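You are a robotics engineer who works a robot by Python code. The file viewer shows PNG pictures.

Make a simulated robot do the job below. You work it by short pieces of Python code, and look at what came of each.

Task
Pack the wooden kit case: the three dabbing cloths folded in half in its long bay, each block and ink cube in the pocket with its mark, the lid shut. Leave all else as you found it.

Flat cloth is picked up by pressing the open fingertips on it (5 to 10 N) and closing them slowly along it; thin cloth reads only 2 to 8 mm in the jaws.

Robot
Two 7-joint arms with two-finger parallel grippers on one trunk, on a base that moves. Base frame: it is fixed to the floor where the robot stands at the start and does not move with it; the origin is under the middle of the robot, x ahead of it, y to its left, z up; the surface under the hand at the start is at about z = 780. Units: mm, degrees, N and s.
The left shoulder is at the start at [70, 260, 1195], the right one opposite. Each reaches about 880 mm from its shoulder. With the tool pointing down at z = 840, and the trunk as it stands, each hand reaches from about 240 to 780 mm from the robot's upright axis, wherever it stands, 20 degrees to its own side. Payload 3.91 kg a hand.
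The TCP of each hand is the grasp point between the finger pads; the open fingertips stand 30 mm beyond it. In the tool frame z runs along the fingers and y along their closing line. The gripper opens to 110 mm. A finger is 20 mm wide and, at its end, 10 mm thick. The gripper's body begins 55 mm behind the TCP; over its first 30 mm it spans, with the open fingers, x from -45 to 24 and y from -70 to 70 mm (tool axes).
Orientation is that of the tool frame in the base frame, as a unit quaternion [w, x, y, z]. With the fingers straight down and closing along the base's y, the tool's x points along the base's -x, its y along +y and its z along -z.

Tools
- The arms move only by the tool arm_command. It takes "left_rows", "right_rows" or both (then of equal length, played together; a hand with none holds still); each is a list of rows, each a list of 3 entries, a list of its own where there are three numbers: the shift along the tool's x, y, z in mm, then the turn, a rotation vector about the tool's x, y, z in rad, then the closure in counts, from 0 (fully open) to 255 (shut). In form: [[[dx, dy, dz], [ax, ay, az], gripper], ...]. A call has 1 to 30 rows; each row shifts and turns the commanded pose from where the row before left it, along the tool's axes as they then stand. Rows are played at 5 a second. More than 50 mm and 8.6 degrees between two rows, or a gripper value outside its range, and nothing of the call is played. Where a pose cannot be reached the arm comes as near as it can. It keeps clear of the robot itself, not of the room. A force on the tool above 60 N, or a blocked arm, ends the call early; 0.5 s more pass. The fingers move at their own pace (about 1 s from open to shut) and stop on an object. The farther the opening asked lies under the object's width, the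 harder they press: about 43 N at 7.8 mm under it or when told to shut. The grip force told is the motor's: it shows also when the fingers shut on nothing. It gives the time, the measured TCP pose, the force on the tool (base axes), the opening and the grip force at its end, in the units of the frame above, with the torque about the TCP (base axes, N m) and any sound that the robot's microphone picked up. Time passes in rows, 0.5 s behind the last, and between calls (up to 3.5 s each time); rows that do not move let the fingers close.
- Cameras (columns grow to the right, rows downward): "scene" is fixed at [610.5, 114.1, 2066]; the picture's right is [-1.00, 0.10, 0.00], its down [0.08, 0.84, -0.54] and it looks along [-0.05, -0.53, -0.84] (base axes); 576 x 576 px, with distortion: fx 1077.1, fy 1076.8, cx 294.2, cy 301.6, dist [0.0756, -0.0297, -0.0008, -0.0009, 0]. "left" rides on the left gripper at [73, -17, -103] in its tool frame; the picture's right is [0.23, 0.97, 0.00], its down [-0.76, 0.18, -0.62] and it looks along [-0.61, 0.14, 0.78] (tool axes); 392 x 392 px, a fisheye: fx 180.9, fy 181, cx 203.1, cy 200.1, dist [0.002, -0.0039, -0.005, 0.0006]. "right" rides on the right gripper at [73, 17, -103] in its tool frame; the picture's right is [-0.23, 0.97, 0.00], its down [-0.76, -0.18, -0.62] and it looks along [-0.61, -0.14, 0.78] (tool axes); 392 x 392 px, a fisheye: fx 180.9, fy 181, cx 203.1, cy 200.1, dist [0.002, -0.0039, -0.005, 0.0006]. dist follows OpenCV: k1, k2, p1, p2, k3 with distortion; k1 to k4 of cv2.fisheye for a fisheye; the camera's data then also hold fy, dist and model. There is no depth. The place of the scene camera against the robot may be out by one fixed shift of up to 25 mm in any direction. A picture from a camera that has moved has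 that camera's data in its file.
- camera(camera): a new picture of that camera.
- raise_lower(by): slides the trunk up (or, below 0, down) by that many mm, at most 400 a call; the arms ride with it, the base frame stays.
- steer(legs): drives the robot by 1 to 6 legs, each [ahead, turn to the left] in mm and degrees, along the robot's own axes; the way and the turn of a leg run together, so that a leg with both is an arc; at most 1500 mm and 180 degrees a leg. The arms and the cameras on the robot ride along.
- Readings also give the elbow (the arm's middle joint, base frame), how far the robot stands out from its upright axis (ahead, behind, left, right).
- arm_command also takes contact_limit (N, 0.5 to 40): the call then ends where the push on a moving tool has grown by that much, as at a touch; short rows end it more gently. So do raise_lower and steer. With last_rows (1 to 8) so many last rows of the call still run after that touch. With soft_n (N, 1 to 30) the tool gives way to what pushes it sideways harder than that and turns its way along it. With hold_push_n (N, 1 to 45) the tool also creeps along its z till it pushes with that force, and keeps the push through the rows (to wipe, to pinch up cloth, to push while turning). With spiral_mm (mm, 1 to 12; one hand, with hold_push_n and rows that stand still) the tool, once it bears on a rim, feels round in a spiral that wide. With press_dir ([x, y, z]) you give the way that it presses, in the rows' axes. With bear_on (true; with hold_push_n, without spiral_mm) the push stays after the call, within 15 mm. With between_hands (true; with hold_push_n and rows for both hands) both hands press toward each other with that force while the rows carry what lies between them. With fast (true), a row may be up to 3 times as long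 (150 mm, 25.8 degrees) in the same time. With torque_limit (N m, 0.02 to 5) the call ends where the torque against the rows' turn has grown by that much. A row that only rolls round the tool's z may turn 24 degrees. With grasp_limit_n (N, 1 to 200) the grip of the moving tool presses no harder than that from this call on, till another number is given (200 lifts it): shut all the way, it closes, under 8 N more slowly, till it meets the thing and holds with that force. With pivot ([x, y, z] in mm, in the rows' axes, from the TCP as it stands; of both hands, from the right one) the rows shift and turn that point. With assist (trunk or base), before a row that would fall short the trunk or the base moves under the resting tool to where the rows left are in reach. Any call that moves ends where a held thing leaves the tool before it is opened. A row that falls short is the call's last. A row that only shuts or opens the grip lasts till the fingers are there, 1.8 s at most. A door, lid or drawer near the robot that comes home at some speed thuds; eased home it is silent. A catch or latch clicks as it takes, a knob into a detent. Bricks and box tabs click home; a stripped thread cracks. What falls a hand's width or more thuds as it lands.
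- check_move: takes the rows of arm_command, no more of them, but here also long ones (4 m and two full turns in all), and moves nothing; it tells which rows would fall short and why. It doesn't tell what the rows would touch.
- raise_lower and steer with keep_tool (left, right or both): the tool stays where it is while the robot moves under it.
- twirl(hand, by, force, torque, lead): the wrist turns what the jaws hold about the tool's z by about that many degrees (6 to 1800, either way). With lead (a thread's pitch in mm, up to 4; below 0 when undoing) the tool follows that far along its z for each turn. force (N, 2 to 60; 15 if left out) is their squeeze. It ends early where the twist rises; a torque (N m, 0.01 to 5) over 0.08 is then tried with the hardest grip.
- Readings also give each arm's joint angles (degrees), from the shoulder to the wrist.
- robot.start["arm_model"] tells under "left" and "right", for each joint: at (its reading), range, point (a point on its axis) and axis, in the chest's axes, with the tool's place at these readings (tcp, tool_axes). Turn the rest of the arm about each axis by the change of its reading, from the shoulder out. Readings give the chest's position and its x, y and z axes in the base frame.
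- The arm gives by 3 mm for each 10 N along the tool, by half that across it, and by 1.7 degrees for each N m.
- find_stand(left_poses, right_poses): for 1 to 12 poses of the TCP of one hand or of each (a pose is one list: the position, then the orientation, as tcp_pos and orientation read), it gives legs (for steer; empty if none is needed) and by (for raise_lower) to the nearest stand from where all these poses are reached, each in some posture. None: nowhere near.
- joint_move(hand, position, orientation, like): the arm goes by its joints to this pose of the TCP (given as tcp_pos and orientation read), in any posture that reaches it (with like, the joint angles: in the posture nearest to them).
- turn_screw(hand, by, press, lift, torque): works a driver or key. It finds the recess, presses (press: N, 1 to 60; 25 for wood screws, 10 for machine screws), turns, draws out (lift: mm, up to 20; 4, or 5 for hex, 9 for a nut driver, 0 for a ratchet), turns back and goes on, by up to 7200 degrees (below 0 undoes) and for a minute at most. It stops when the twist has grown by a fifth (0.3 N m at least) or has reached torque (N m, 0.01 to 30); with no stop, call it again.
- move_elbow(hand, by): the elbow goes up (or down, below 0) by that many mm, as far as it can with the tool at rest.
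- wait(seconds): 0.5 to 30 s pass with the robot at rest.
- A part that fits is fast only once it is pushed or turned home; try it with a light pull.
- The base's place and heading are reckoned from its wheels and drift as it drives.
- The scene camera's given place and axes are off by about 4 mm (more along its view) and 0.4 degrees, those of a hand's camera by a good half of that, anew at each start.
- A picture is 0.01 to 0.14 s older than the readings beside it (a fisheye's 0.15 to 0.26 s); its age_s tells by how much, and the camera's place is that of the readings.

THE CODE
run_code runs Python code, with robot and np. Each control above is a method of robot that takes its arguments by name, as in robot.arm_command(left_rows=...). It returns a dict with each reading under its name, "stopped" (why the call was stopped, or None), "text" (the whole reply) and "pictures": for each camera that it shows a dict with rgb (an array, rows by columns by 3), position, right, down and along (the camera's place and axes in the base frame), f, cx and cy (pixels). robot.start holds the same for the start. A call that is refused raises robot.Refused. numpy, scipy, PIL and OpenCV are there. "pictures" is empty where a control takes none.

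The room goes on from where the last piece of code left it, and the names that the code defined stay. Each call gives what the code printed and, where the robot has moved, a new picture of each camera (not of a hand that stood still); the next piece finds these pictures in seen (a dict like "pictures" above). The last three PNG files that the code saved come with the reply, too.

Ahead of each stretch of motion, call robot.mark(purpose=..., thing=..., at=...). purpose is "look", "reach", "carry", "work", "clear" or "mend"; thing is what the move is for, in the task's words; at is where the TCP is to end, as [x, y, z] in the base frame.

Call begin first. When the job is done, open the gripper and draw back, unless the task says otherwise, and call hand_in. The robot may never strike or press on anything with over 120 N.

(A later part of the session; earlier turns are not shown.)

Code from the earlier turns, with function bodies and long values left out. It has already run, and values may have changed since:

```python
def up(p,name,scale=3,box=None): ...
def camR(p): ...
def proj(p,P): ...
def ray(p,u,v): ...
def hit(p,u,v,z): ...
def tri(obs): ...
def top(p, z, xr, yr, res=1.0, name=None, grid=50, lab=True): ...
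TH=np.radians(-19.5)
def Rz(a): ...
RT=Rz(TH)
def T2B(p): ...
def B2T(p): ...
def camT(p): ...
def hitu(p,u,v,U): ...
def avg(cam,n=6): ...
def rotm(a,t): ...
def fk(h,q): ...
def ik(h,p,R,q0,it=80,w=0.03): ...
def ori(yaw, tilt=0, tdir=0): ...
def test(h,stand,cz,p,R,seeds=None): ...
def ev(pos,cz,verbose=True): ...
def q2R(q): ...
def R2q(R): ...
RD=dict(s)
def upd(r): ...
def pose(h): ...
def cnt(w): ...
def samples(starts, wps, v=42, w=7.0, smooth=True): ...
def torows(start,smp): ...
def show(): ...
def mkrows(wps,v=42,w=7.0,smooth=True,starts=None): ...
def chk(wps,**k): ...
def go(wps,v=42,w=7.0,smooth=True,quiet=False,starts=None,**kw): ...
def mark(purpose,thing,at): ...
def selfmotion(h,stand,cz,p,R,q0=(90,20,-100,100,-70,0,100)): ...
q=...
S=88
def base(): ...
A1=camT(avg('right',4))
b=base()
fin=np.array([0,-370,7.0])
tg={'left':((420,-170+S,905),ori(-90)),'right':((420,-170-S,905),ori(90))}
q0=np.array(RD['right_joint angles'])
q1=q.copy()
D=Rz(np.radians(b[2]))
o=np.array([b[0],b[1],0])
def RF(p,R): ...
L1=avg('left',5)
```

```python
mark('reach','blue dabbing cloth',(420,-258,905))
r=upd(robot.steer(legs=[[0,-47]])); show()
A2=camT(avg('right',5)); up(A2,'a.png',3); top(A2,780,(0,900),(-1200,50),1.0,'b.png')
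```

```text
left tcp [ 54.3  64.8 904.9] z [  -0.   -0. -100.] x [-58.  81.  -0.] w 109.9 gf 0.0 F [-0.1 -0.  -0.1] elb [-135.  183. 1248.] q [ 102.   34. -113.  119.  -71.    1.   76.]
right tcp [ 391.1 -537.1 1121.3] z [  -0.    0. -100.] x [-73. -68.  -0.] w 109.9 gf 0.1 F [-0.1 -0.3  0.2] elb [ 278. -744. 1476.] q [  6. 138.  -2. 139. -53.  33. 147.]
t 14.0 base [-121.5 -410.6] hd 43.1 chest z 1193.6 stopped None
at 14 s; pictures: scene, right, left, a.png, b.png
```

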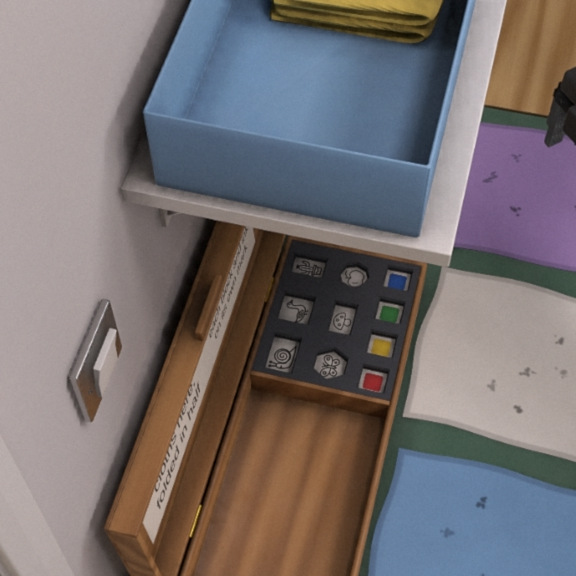

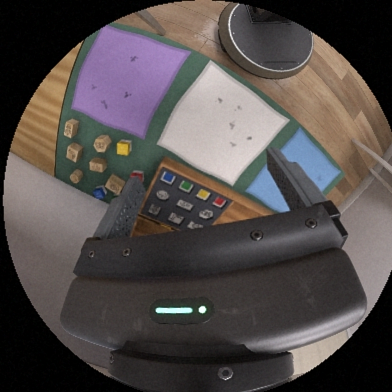

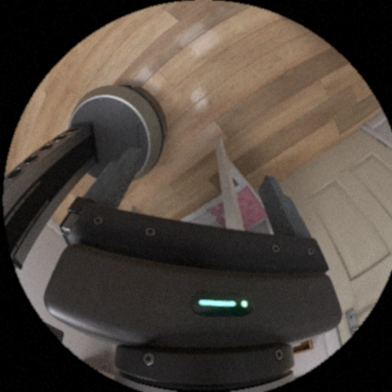

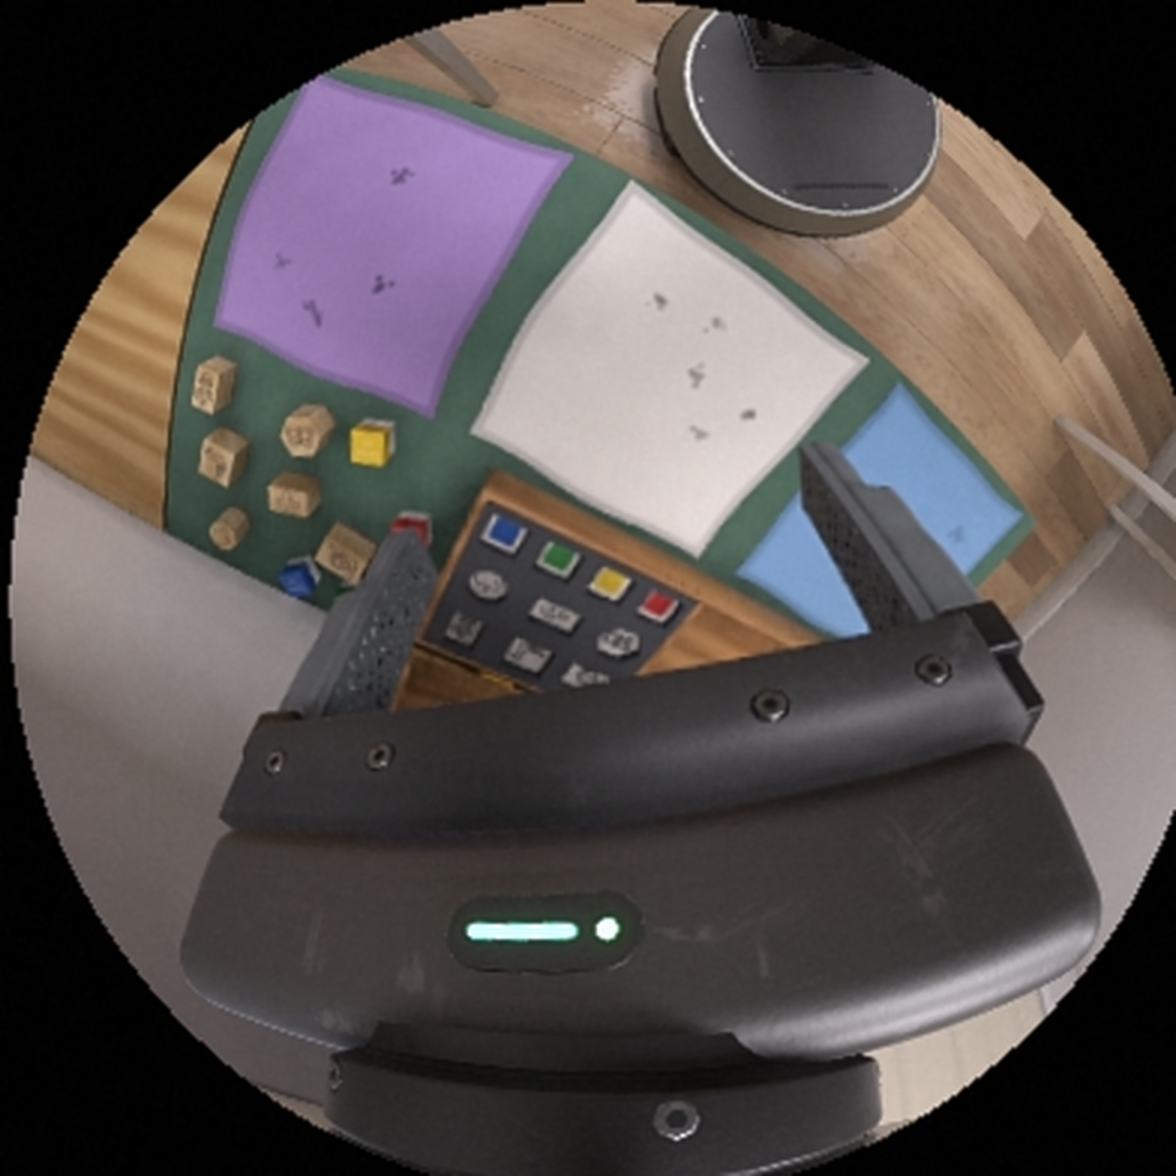

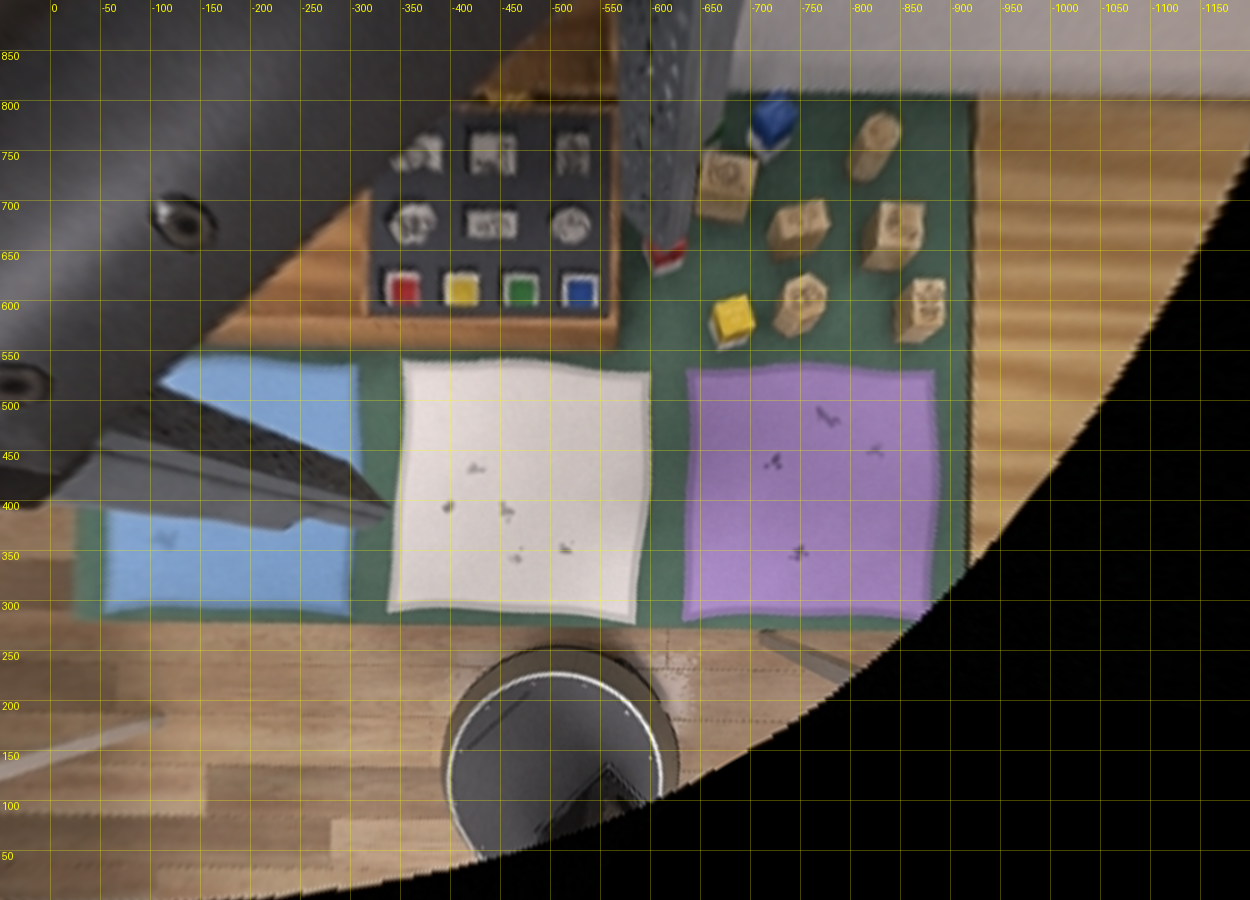

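```python
b=base(); D=Rz(np.radians(b[2])); o=np.array([b[0],b[1],0])
pn,Rn=RF((450,-40,910),ori(83))
q,e,m,pts=test('right',b,1194,pn,Rn,seeds=([90,20,-100,100,-70,0,100],)); print(q,e,m)
q0=np.array(RD['right_joint angles'])
print([ (D@fk('right',q0+(q-q0)*t)[2][3]+o+[0,0,1194]).round(0).tolist() for t in np.linspace(0,1,9)])
r=upd(robot.joint_move(hand='right',position=[float(a) for a in T2B(pn)],orientation=R2q(RT@Rn),like=[float(a) for a in q])); show()
print(chk({'right':[RF((430,60,905),ori(83))]}))
```

```text
[ 101.2    4.6 -109.8  106.1  -68.9    5.6  107.6] 2.1570015812644914e-13 15.129097375745943
[[280.0, -738.0, 1477.0], [308.0, -813.0, 1384.0], [347.0, -835.0, 1278.0], [394.0, -801.0, 1184.0], [439.0, -721.0, 1122.0], [471.0, -612.0, 1104.0], [476.0, -493.0, 1129.0], [447.0, -384.0, 1186.0], [381.0, -298.0, 1257.0]]
Traceback (most recent call last):
  File "code15", line 7, in <module>
    r=upd(robot.joint_move(hand='right',position=[float(a) for a in T2B(pn)],orientation=R2q(RT@Rn),like=[float(a) for a in q])); show()
          ~~~~~~~~~~~~~~~~^^^^^^^^^^^^^^^^^^^^^^^^^^^^^^^^^^^^^^^^^^^^^^^^^^^^^^^^^^^^^^^^^^^^^^^^^^^^^^^^^^^^^^^^^^^^^^^^^^^^^
Refused: it found no way there; nothing moved
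at 14 s; pictures: scene
```

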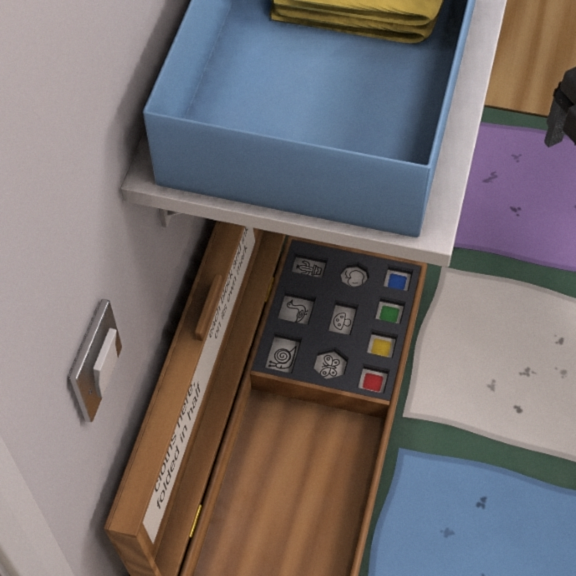

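```python
for p,y in (((293,-439,1121),0),((400,-450,950),40),((450,-400,930),50),((500,-450,950),50),((550,-350,950),60)):
    qs,e,m,pts=ik('right',np.array(p,float)-[0,0,1194],ori(y),q0,it=40,w=0)
    L=selfmotion('right',(0,0,0),1194,p,ori(y),q0=qs); print(p,len(L))
    for qq,m,e in L[::max(1,len(L)//6)]+[L[-1]]: print('   ',qq.round(0),round(m),e.round(0))
for wp in ([RF((450,-400,930),ori(50)),(pn,Rn)],[RF((550,-350,950),ori(60)),(pn,Rn)],[RF((600,-400,950),ori(60)),RF((600,-150,930),ori(80)),(pn,Rn)],[RF((400,-550,900),ori(60)),RF((600,-250,900),ori(80)),(pn,Rn)]):
    print(chk({'right':wp}))
```

```text
(293, -439, 1121) 9
    [  5. 144.  -8. 139. -44.  32. 146.] 3 [  72. -485. 1500.]
    [  6. 141.  -5. 139. -49.  33. 146.] 5 [  71. -502. 1487.]
    [  6. 137.  -1. 139. -54.  33. 147.] 5 [  70. -518. 1473.]
    [  6. 134.   2. 139. -59.  34. 147.] 5 [  72. -533. 1458.]
    [  6. 130.   6. 139. -64.  34. 147.] 5 [  74. -546. 1443.]
    [  5. 127.  10. 139. -68.  34. 148.] 5 [  78. -559. 1428.]
    [  4. 124.  14. 140. -73.  35. 148.] 4 [  83. -570. 1413.]
    [  3. 121.  19. 140. -77.  35. 148.] 4 [  89. -579. 1399.]
    [  1. 118.  24. 140. -81.  36. 149.] 3 [  95. -587. 1385.]
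    [  1. 118.  24. 140. -81.  36. 149.] 3 [  95. -587. 1385.]
(400, -450, 950) 15
    [-63. 112.  59. 122. -80.   5. 101.] 3 [ 224. -602. 1254.]
    [-56. 114.  48. 122. -75.   6. 101.] 9 [ 225. -597. 1274.]
    [-49. 117.  38. 122. -69.   7. 102.] 15 [ 227. -590. 1297.]
    [-44. 120.  28. 122. -62.   8. 103.] 22 [ 232. -579. 1322.]
    [-40. 125.  19. 123. -54.   9. 104.] 21 [ 239. -563. 1348.]
    [-38. 131.  10. 123. -45.   9. 105.] 16 [ 248. -542. 1374.]
    [-37. 137.   2. 123. -35.  10. 106.] 10 [ 261. -517. 1398.]
    [-37. 144.  -5. 123. -25.  11. 107.] 3 [ 277. -487. 1417.]
    [-37. 144.  -5. 123. -25.  11. 107.] 3 [ 277. -487. 1417.]
(450, -400, 930) 9
    [-48. 144.  11. 117. -33.  11. 103.] 3 [ 320. -475. 1382.]
    [-48. 142.  16. 117. -37.  10. 102.] 5 [ 315. -489. 1372.]
    [-50. 139.  20. 117. -42.  10. 101.] 8 [ 311. -501. 1361.]
    [-51. 136.  24. 117. -46.   9. 101.] 11 [ 307. -513. 1349.]
    [-53. 134.  29. 117. -51.   9. 100.] 13 [ 304. -523. 1337.]
    [-55. 132.  33. 116. -55.   8.  99.] 11 [ 300. -532. 1324.]
    [-57. 130.  38. 116. -59.   8.  98.] 9 [ 298. -540. 1312.]
    [-60. 128.  43. 116. -63.   7.  98.] 6 [ 296. -546. 1299.]
    [-63. 126.  48. 116. -66.   6.  97.] 3 [ 294. -552. 1287.]
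    [-63. 126.  48. 116. -66.   6.  97.] 3 [ 294. -552. 1287.]
(500, -450, 950) 10
    [-48. 144.   9. 103. -33.  22.  94.] 3 [ 319. -478. 1380.]
    [-48. 142.  14. 103. -38.  21.  93.] 5 [ 315. -490. 1371.]
    [-50. 139.  18. 103. -43.  20.  91.] 8 [ 311. -500. 1362.]
    [-51. 137.  22. 102. -47.  19.  90.] 10 [ 308. -510. 1351.]
    [-52. 135.  27. 102. -52.  18.  88.] 12 [ 305. -519. 1341.]
    [-54. 133.  31. 101. -56.  17.  87.] 12 [ 302. -528. 1330.]
    [-56. 131.  36. 101. -60.  16.  86.] 10 [ 300. -535. 1319.]
    [-58. 129.  41. 100. -63.  15.  85.] 8 [ 298. -541. 1307.]
    [-61. 128.  46. 100. -67.  14.  83.] 5 [ 297. -546. 1296.]
    [-63. 126.  51.  99. -70.  12.  82.] 3 [ 296. -551. 1285.]
    [-63. 126.  51.  99. -70.  12.  82.] 3 [ 296. -551. 1285.]
Traceback (most recent call last):
  File "code16", line 4, in <module>
    L=selfmotion('right',(0,0,0),1194,p,ori(y),q0=qs); print(p,len(L))
                                                               ~~~^^^
TypeError: object of type 'NoneType' has no len()
at 14 s; pictures: none, as the robot has not moved
```

```python
def clr(h,q0,q1,b,cz=1194):
    D=Rz(np.radians(b[2])); o=np.array([b[0],b[1],cz]); dmin=1e9; zmin=1e9
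    for t in np.linspace(0,1,21):
        pp,RR,pts,ax=fk(h,q0+(q1-q0)*t); W=np.vstack([pts[3],(pts[3]+pts[4])/2,pts[4],pts[5]])@D.T+o
        for w in W:
            d=np.linalg.norm([max(0,520-w[0]),max(0,w[1]+225),max(0,1280-w[2])]); dmin=min(dmin,d)
        zmin=min(zmin,pp[2]+cz)
    return dmin,zmin
done=False
for p,y in (((450,-40,960),83),((450,-120,930),83),((450,-120,1000),83),((480,-250,950),83),((480,-250,1020),60),((450,-400,1000),60),((450,-400,1080),40)):
    pn,Rn=RF(p,ori(y))
    q,e,m,pts=test('right',b,1194,pn,Rn,seeds=([90,20,-100,100,-70,0,100],)); c=clr('right',q0,q,b); print(p,y,q.round(0),round(e,1),round(m),np.round(c))
    if e>1 or c[0]<90: continue
    try:
        r=upd(robot.joint_move(hand='right',position=[float(a) for a in T2B(pn)],orientation=R2q(RT@Rn),like=[float(a) for a in q])); show(); done=True; break
    except robot.Refused as ex: print('  refused',ex)
```

```text
(450, -40, 960) 83 [ 108.    5. -109.  108.  -68.   12.  109.] 0.0 16 [ 90. 957.]
  refused it found no way there; nothing moved
(450, -120, 930) 83 [ 104.   17. -111.  116.  -69.    6.  104.] 0.0 15 [ 79. 924.]
(450, -120, 1000) 83 [ 114.   17. -109.  117.  -69.   15.  106.] 0.0 15 [ 59. 984.]
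(480, -250, 950) 83 [ 107.   36. -112.  115.  -73.    8.   85.] 0.0 11 [ 50. 928.]
(480, -250, 1020) 60 [ 117.   35. -112.  115.  -75.   17.  108.] 0.0 9 [ 42. 977.]
(450, -400, 1000) 60 [ 117.   57. -114.  116.  -83.   12.   87.] 0.0 1 [ 53. 960.]
(450, -400, 1080) 40 [ 134.   53. -124.  114.  -83.   24.  105.] 0.1 1 [ 41. 998.]
at 14 s; pictures: scene
```

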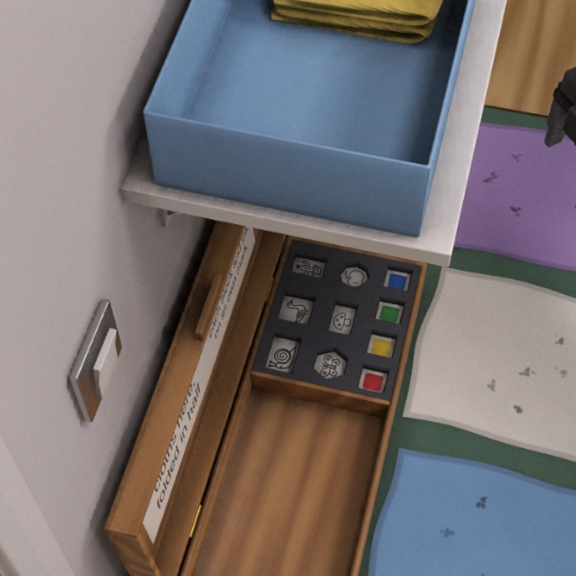

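```python
r=upd(robot.steer(legs=[[0,-34]])); show()
A3=camT(avg('right',5)); up(A3,'a.png',3); top(A3,780,(-200,900),(-1400,-200),1.0,'b.png')
```

```text
left tcp [ 285.9 -107.9  904.9] z [  -0.   -0. -100.] x [ -5. 100.  -0.] w 109.9 gf 0.1 F [-0.1  0.2 -0.1] elb [ 192.   93. 1248.] q [ 102.   34. -113.  119.  -71.    1.   76.]
right tcp [ 242.4 -796.  1120.9] z [  -0.    0. -100.] x [-98. -17.   0.] w 109.9 gf 0.0 F [-0.3 -0.   0.1] elb [  36. -908. 1476.] q [  6. 138.  -2. 139. -53.  33. 147.]
t 16.4 base [-121.3 -416.3] hd 9.7 chest z 1193.6 stopped None
at 16 s; pictures: scene, right, left, a.png, b.png
```

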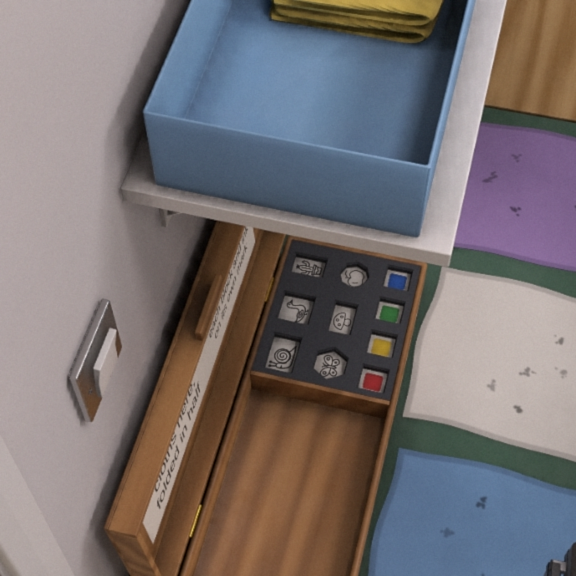

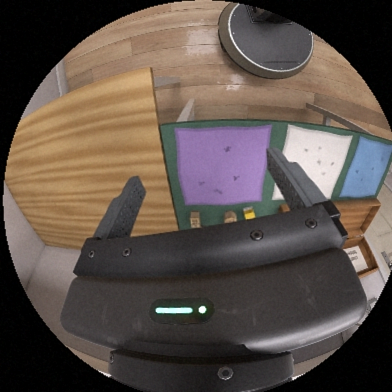

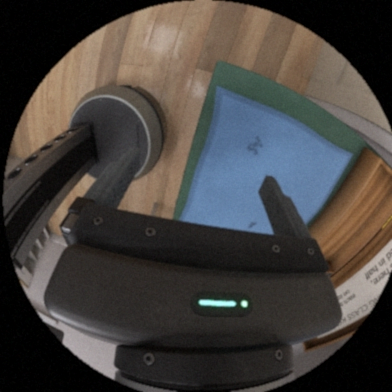

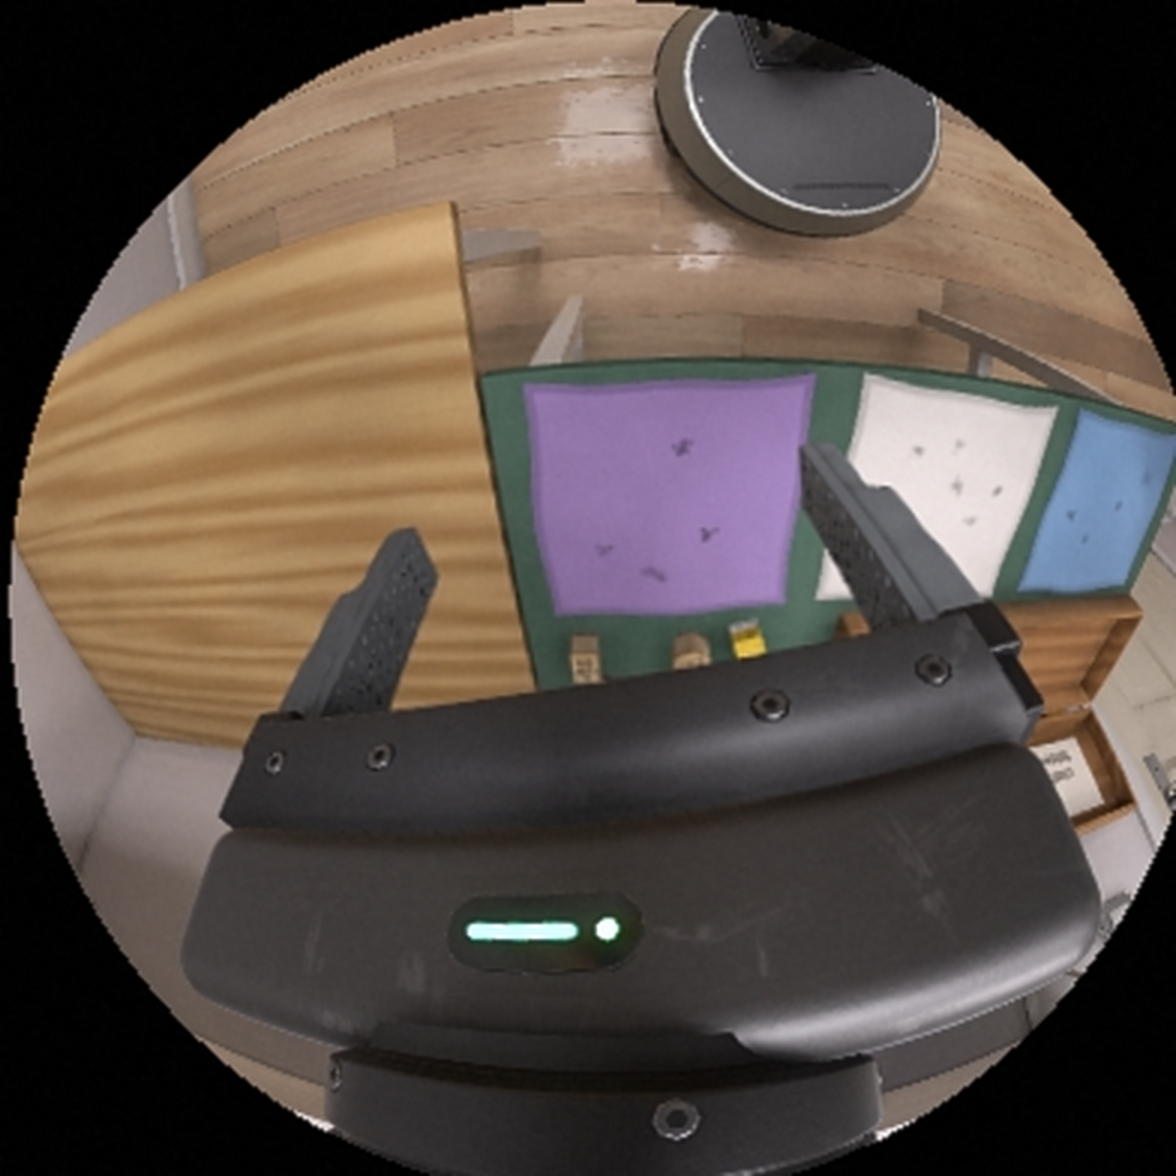

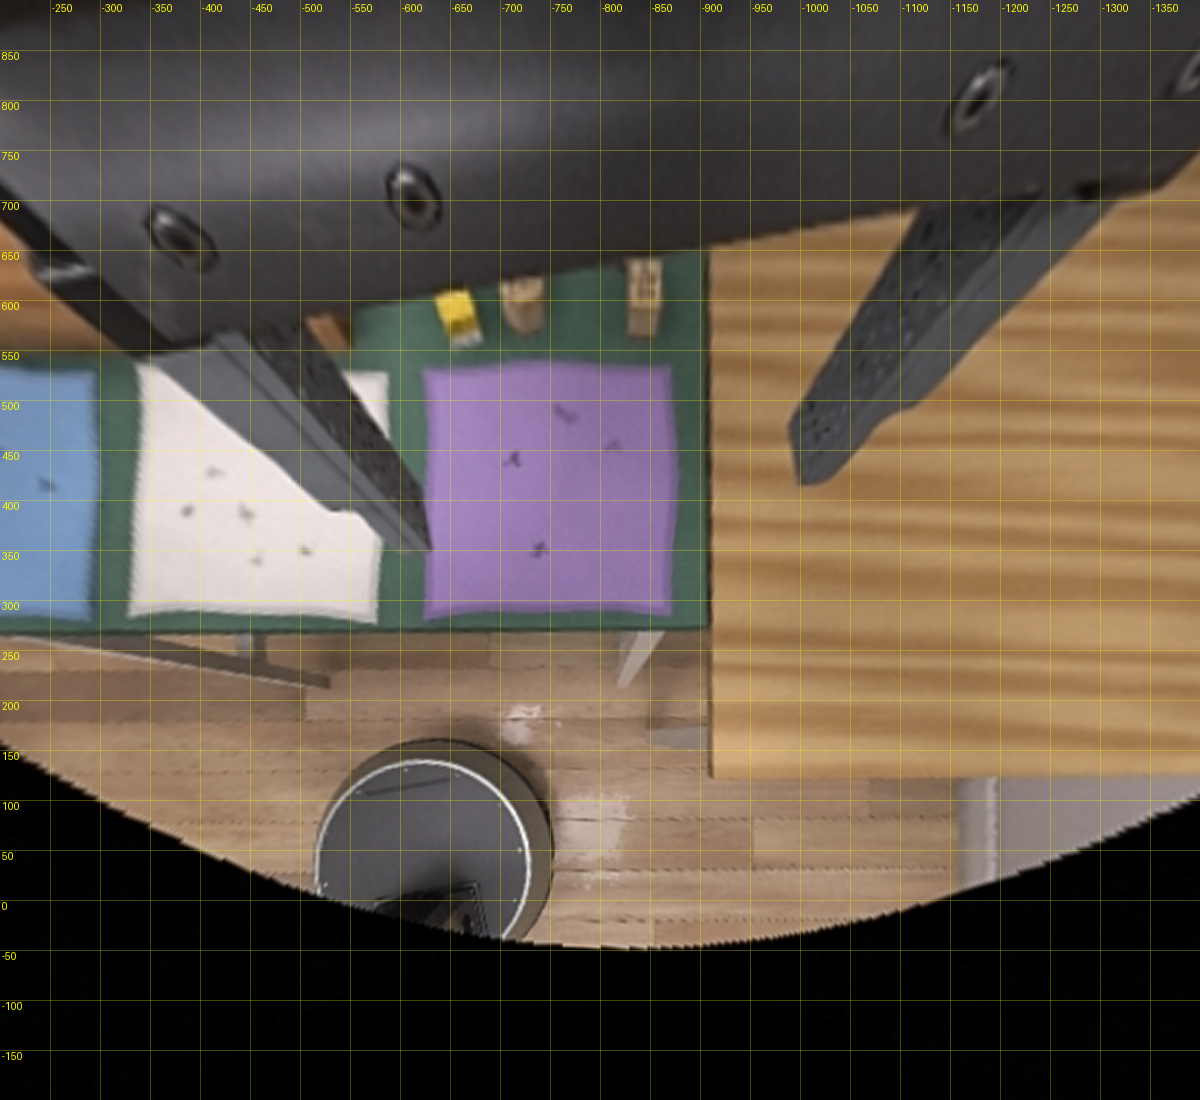

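```python
b=base(); D=Rz(np.radians(b[2])); o=np.array([b[0],b[1],0]); q0=np.array(RD['right_joint angles'])
for p,y in (((430,50,905),83),((450,-40,910),83),((450,-40,960),83),((450,-120,930),83),((450,-120,1000),83),((480,-250,950),83),((480,-250,1020),60),((450,-400,1000),60)):
    pn,Rn=RF(p,ori(y))
    q,e,m,pts=test('right',b,1194,pn,Rn,seeds=([90,20,-100,100,-70,0,100],)); c=clr('right',q0,q,b); print(p,y,q.round(0),round(e,1),round(m),np.round(c))
    if e>1 or c[0]<90: continue
    try:
        r=upd(robot.joint_move(hand='right',position=[float(a) for a in T2B(pn)],orientation=R2q(RT@Rn),like=[float(a) for a in q])); show(); break
    except robot.Refused as ex: print('  refused',ex)
```

```text
(430, 50, 905) 83 [ 100.   -9. -108.   96.  -69.    8.  112.] 0.0 14 [174. 905.]
  refused it found no way there; nothing moved
(450, -40, 910) 83 [ 101.    5. -110.  106.  -69.    6.  108.] 0.0 15 [160. 908.]
  refused it found no way there; nothing moved
(450, -40, 960) 83 [ 108.    5. -109.  108.  -68.   12.  109.] 0.0 16 [158. 957.]
  refused it found no way there; nothing moved
(450, -120, 930) 83 [ 104.   17. -111.  116.  -69.    6.  104.] 0.0 15 [158. 924.]
  refused it found no way there; nothing moved
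(450, -120, 1000) 83 [ 114.   17. -109.  117.  -69.   15.  106.] 0.0 15 [170. 984.]
  refused it found no way there; nothing moved
(480, -250, 950) 83 [ 107.   36. -112.  115.  -73.    8.   85.] 0.0 11 [150. 928.]
left tcp [ 285.9 -107.2  904.6] z [  -0.   -0. -100.] x [ -5. 100.  -0.] w 109.9 gf 0.1 F [-0.1  0.2 -0.3] elb [ 192.   93. 1248.] q [ 102.   34. -113.  119.  -71.    1.   76.]
right tcp [ 394.5 -581.9  949.9] z [   0.    0. -100.] x [   5. -100.   -0.] w 109.9 gf 0.0 F [-0.4  0.1  0. ] elb [ 334. -803. 1274.] q [ 106.   36. -111.  115.  -75.    7.   84.]
t 20.3 base [-121.3 -416.3] hd 9.7 chest z 1194.0 stopped None
at 20 s; pictures: scene, right
```

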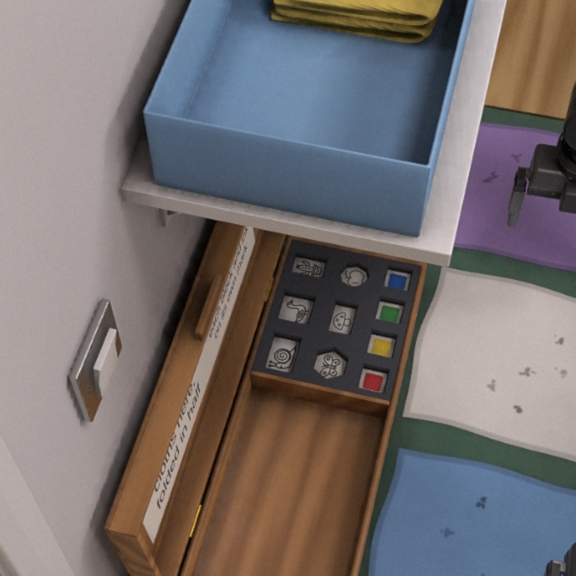

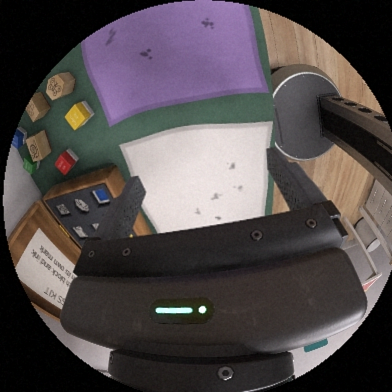

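```python
A4=camT(avg('right',4))
mark('reach','blue dabbing cloth',(420,-170,905))
r=upd(robot.steer(legs=[[115,0]])); show()
L2=camT(avg('left',5)); A5=camT(avg('right',5))
top(L2,780,(250,850),(-400,50),0.6,'a.png'); top(A5,780,(250,850),(-950,-300),0.6,'b.png')
```

```text
left tcp [399.2 -87.  903.8] z [  -0.   -0. -100.] x [ -5. 100.  -0.] w 109.9 gf 0.0 F [-0.   0.3 -0.3] elb [ 303.  114. 1248.] q [ 102.   34. -113.  119.  -71.    1.   76.]
right tcp [ 508.4 -561.4  948.8] z [   0.    0. -100.] x [   5. -100.   -0.] w 109.9 gf 0.1 F [-0.1 -0.1  0. ] elb [ 447. -783. 1274.] q [ 106.   36. -111.  115.  -75.    7.   84.]
t 21.9 base [ -11.3 -393.4] hd 10.2 chest z 1193.9 stopped None
at 22 s; pictures: scene, right, left, a.png, b.png
```

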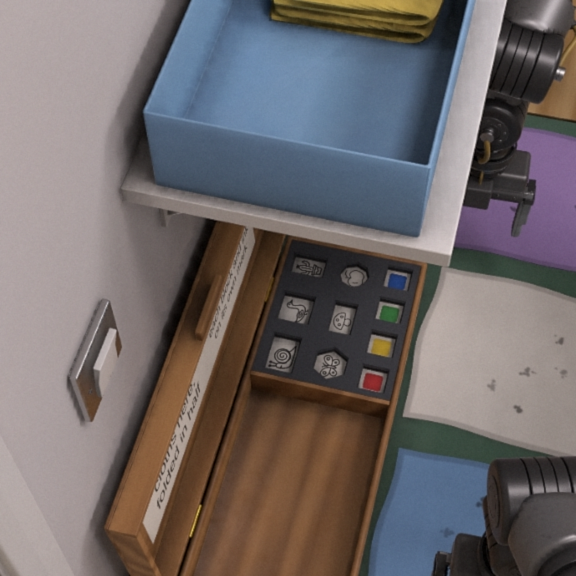

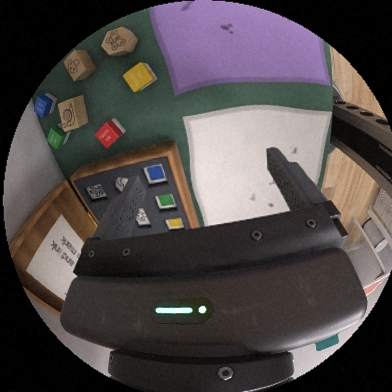

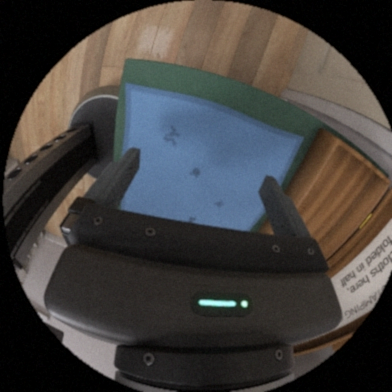

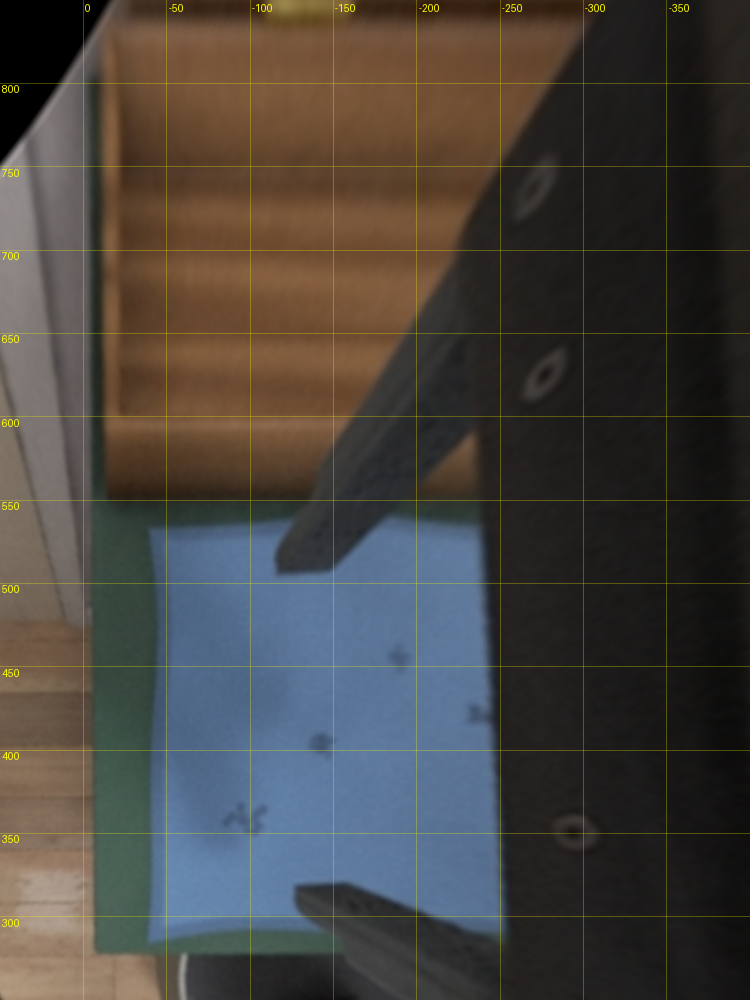

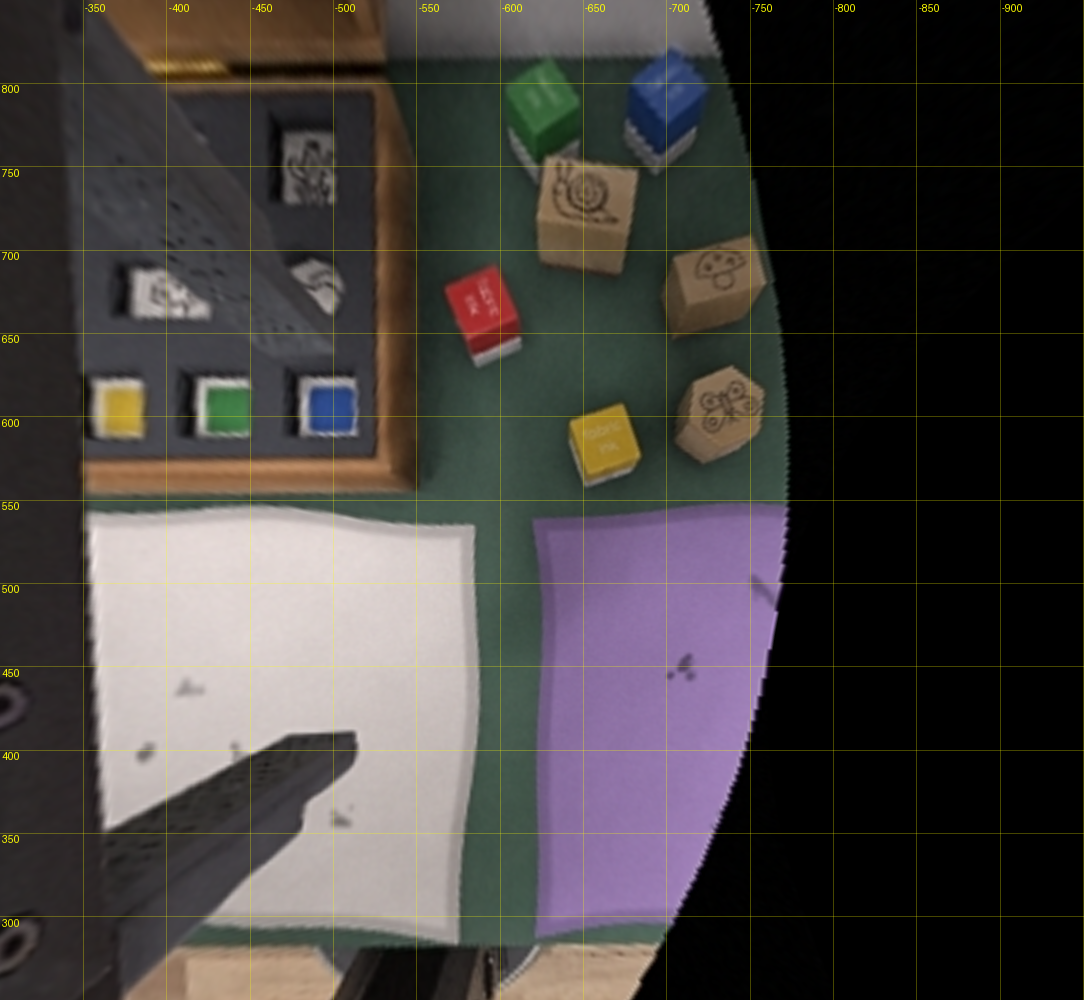

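```python
vc=-163; uc=412.5; S=85
W={'left':[((uc,vc+S,880),ori(-90)),((uc,vc+S,810),ori(-90)),((uc,vc+S,955),ori(-90)),((690,-172+S,955),ori(-90,28)),((605,-172+S,820),ori(-90,28))],
   'right':[((uc,vc-S-30,880),ori(90)),((uc,vc-S,810),ori(90)),((uc,vc-S,955),ori(90)),((690,-172-S,955),ori(90,28)),((605,-172-S,820),ori(90,28))]}
print(chk(W))
sc=camT(avg('scene',4)); up(sc,'a.png',2)
p,R=pose('right')
for sg in (1,-1): print(proj(sc,p+R@[0,sg*60,30]))
print(proj(sc,B2T(RD['right_elbow'])))
```

```text
every row is in reach
[[520.8 235.6]]
[[429.4 221.6]]
[[ 606.5 -104.4]]
at 22 s; pictures: scene, a.png
```

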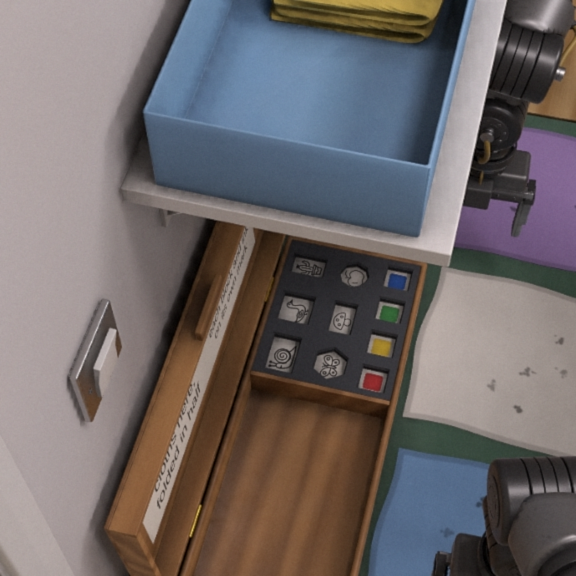

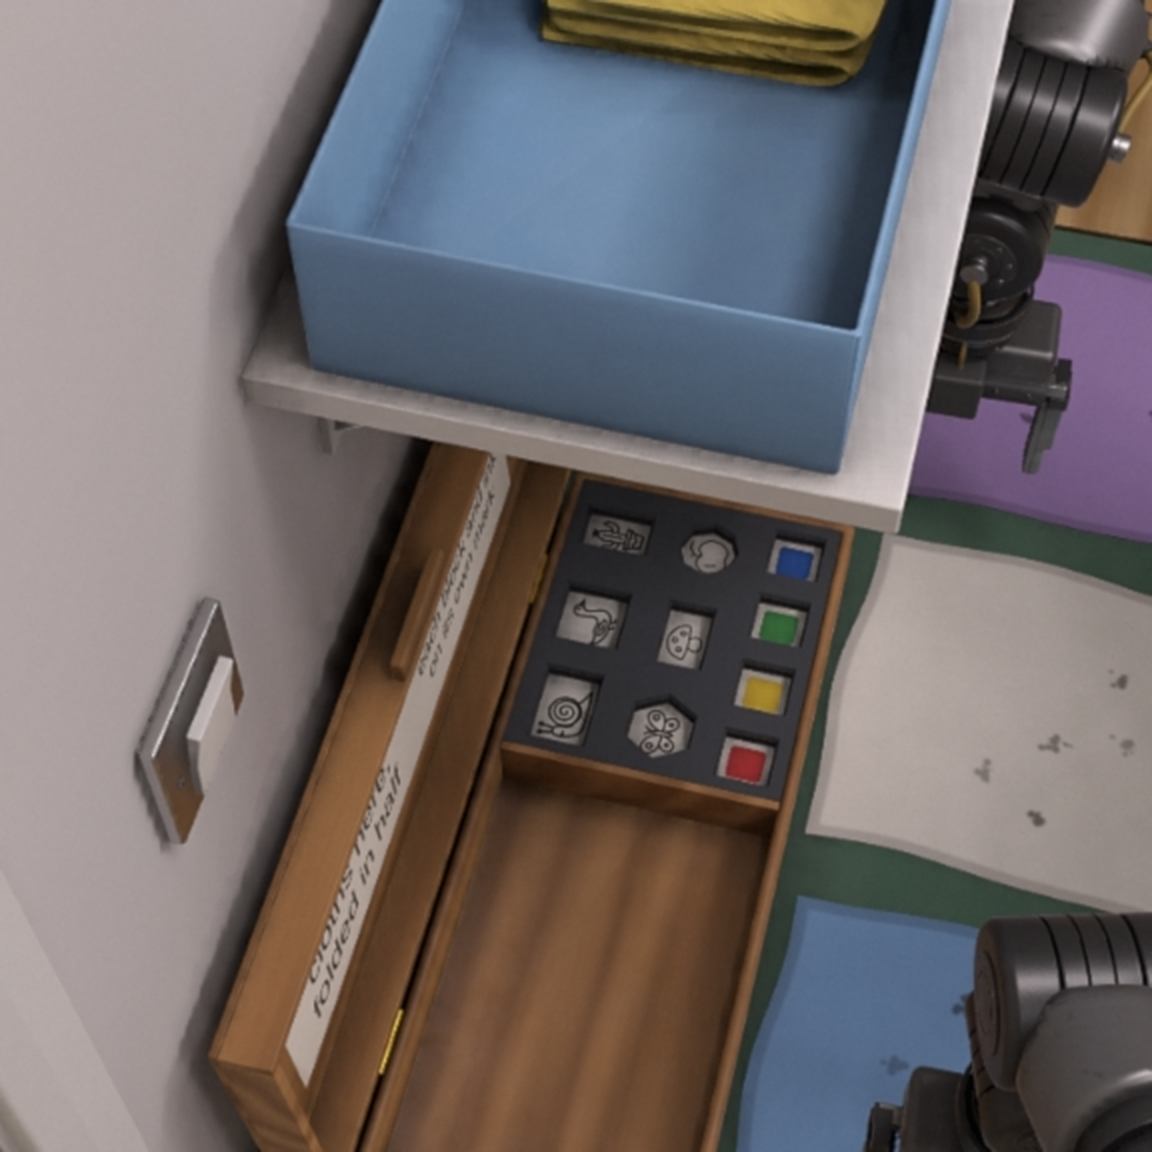

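```python
g=cnt(56)
mark('reach','blue dabbing cloth',(uc,vc,810))
r=go({'left':[((uc,vc+S,865),ori(-90),g),((uc,vc+S,818),ori(-90),g)],'right':[((uc,vc-S-25,865),ori(90),g),((uc,vc-S,818),ori(90),g)]},v=[42,25])
L3=camT(avg('left',3)); A6=camT(avg('right',3))
top(L3,781,(250,600),(-350,0),0.5,'a.png'); top(A6,781,(250,600),(-350,0),0.5,'b.png')
```

```text
left tcp [402.4 -84.3 891.5] z [  -0.   -0. -100.] x [ -3. 100.  -0.] w 55.7 gf 0.1 F [-0.   0.4 -0.1] elb [ 305.  113. 1238.] q [ 100.   34. -114.  117.  -70.   -0.   73.]
right tcp [ 474.6 -465.3  920.9] z [   0.   -0. -100.] x [   3. -100.    0.] w 55.7 gf 0.2 F [-0.4 -0.1  0.1] elb [ 475. -687. 1265.] q [ 103.   22. -111.  114.  -70.    4.   99.]
t 23.4 base [ -11.5 -393.4] hd 10.2 chest z 1193.1 stopped stopped in row 6 (right hand): the arm was blocked; the commanded pose is now the measured one
["left joints allow a turn about the tool's z of: [250.0, -100.0]", "right joints allow a turn about the tool's z of: [70.0, -270.0]", 'the right forearm leant on something, up to 33 N', 'stops so far: 1', 'stopped in row 6 (right hand): the arm was blocked; the commanded pose is now the measured one']
at 23 s; pictures: scene, right, left, a.png, b.png
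```

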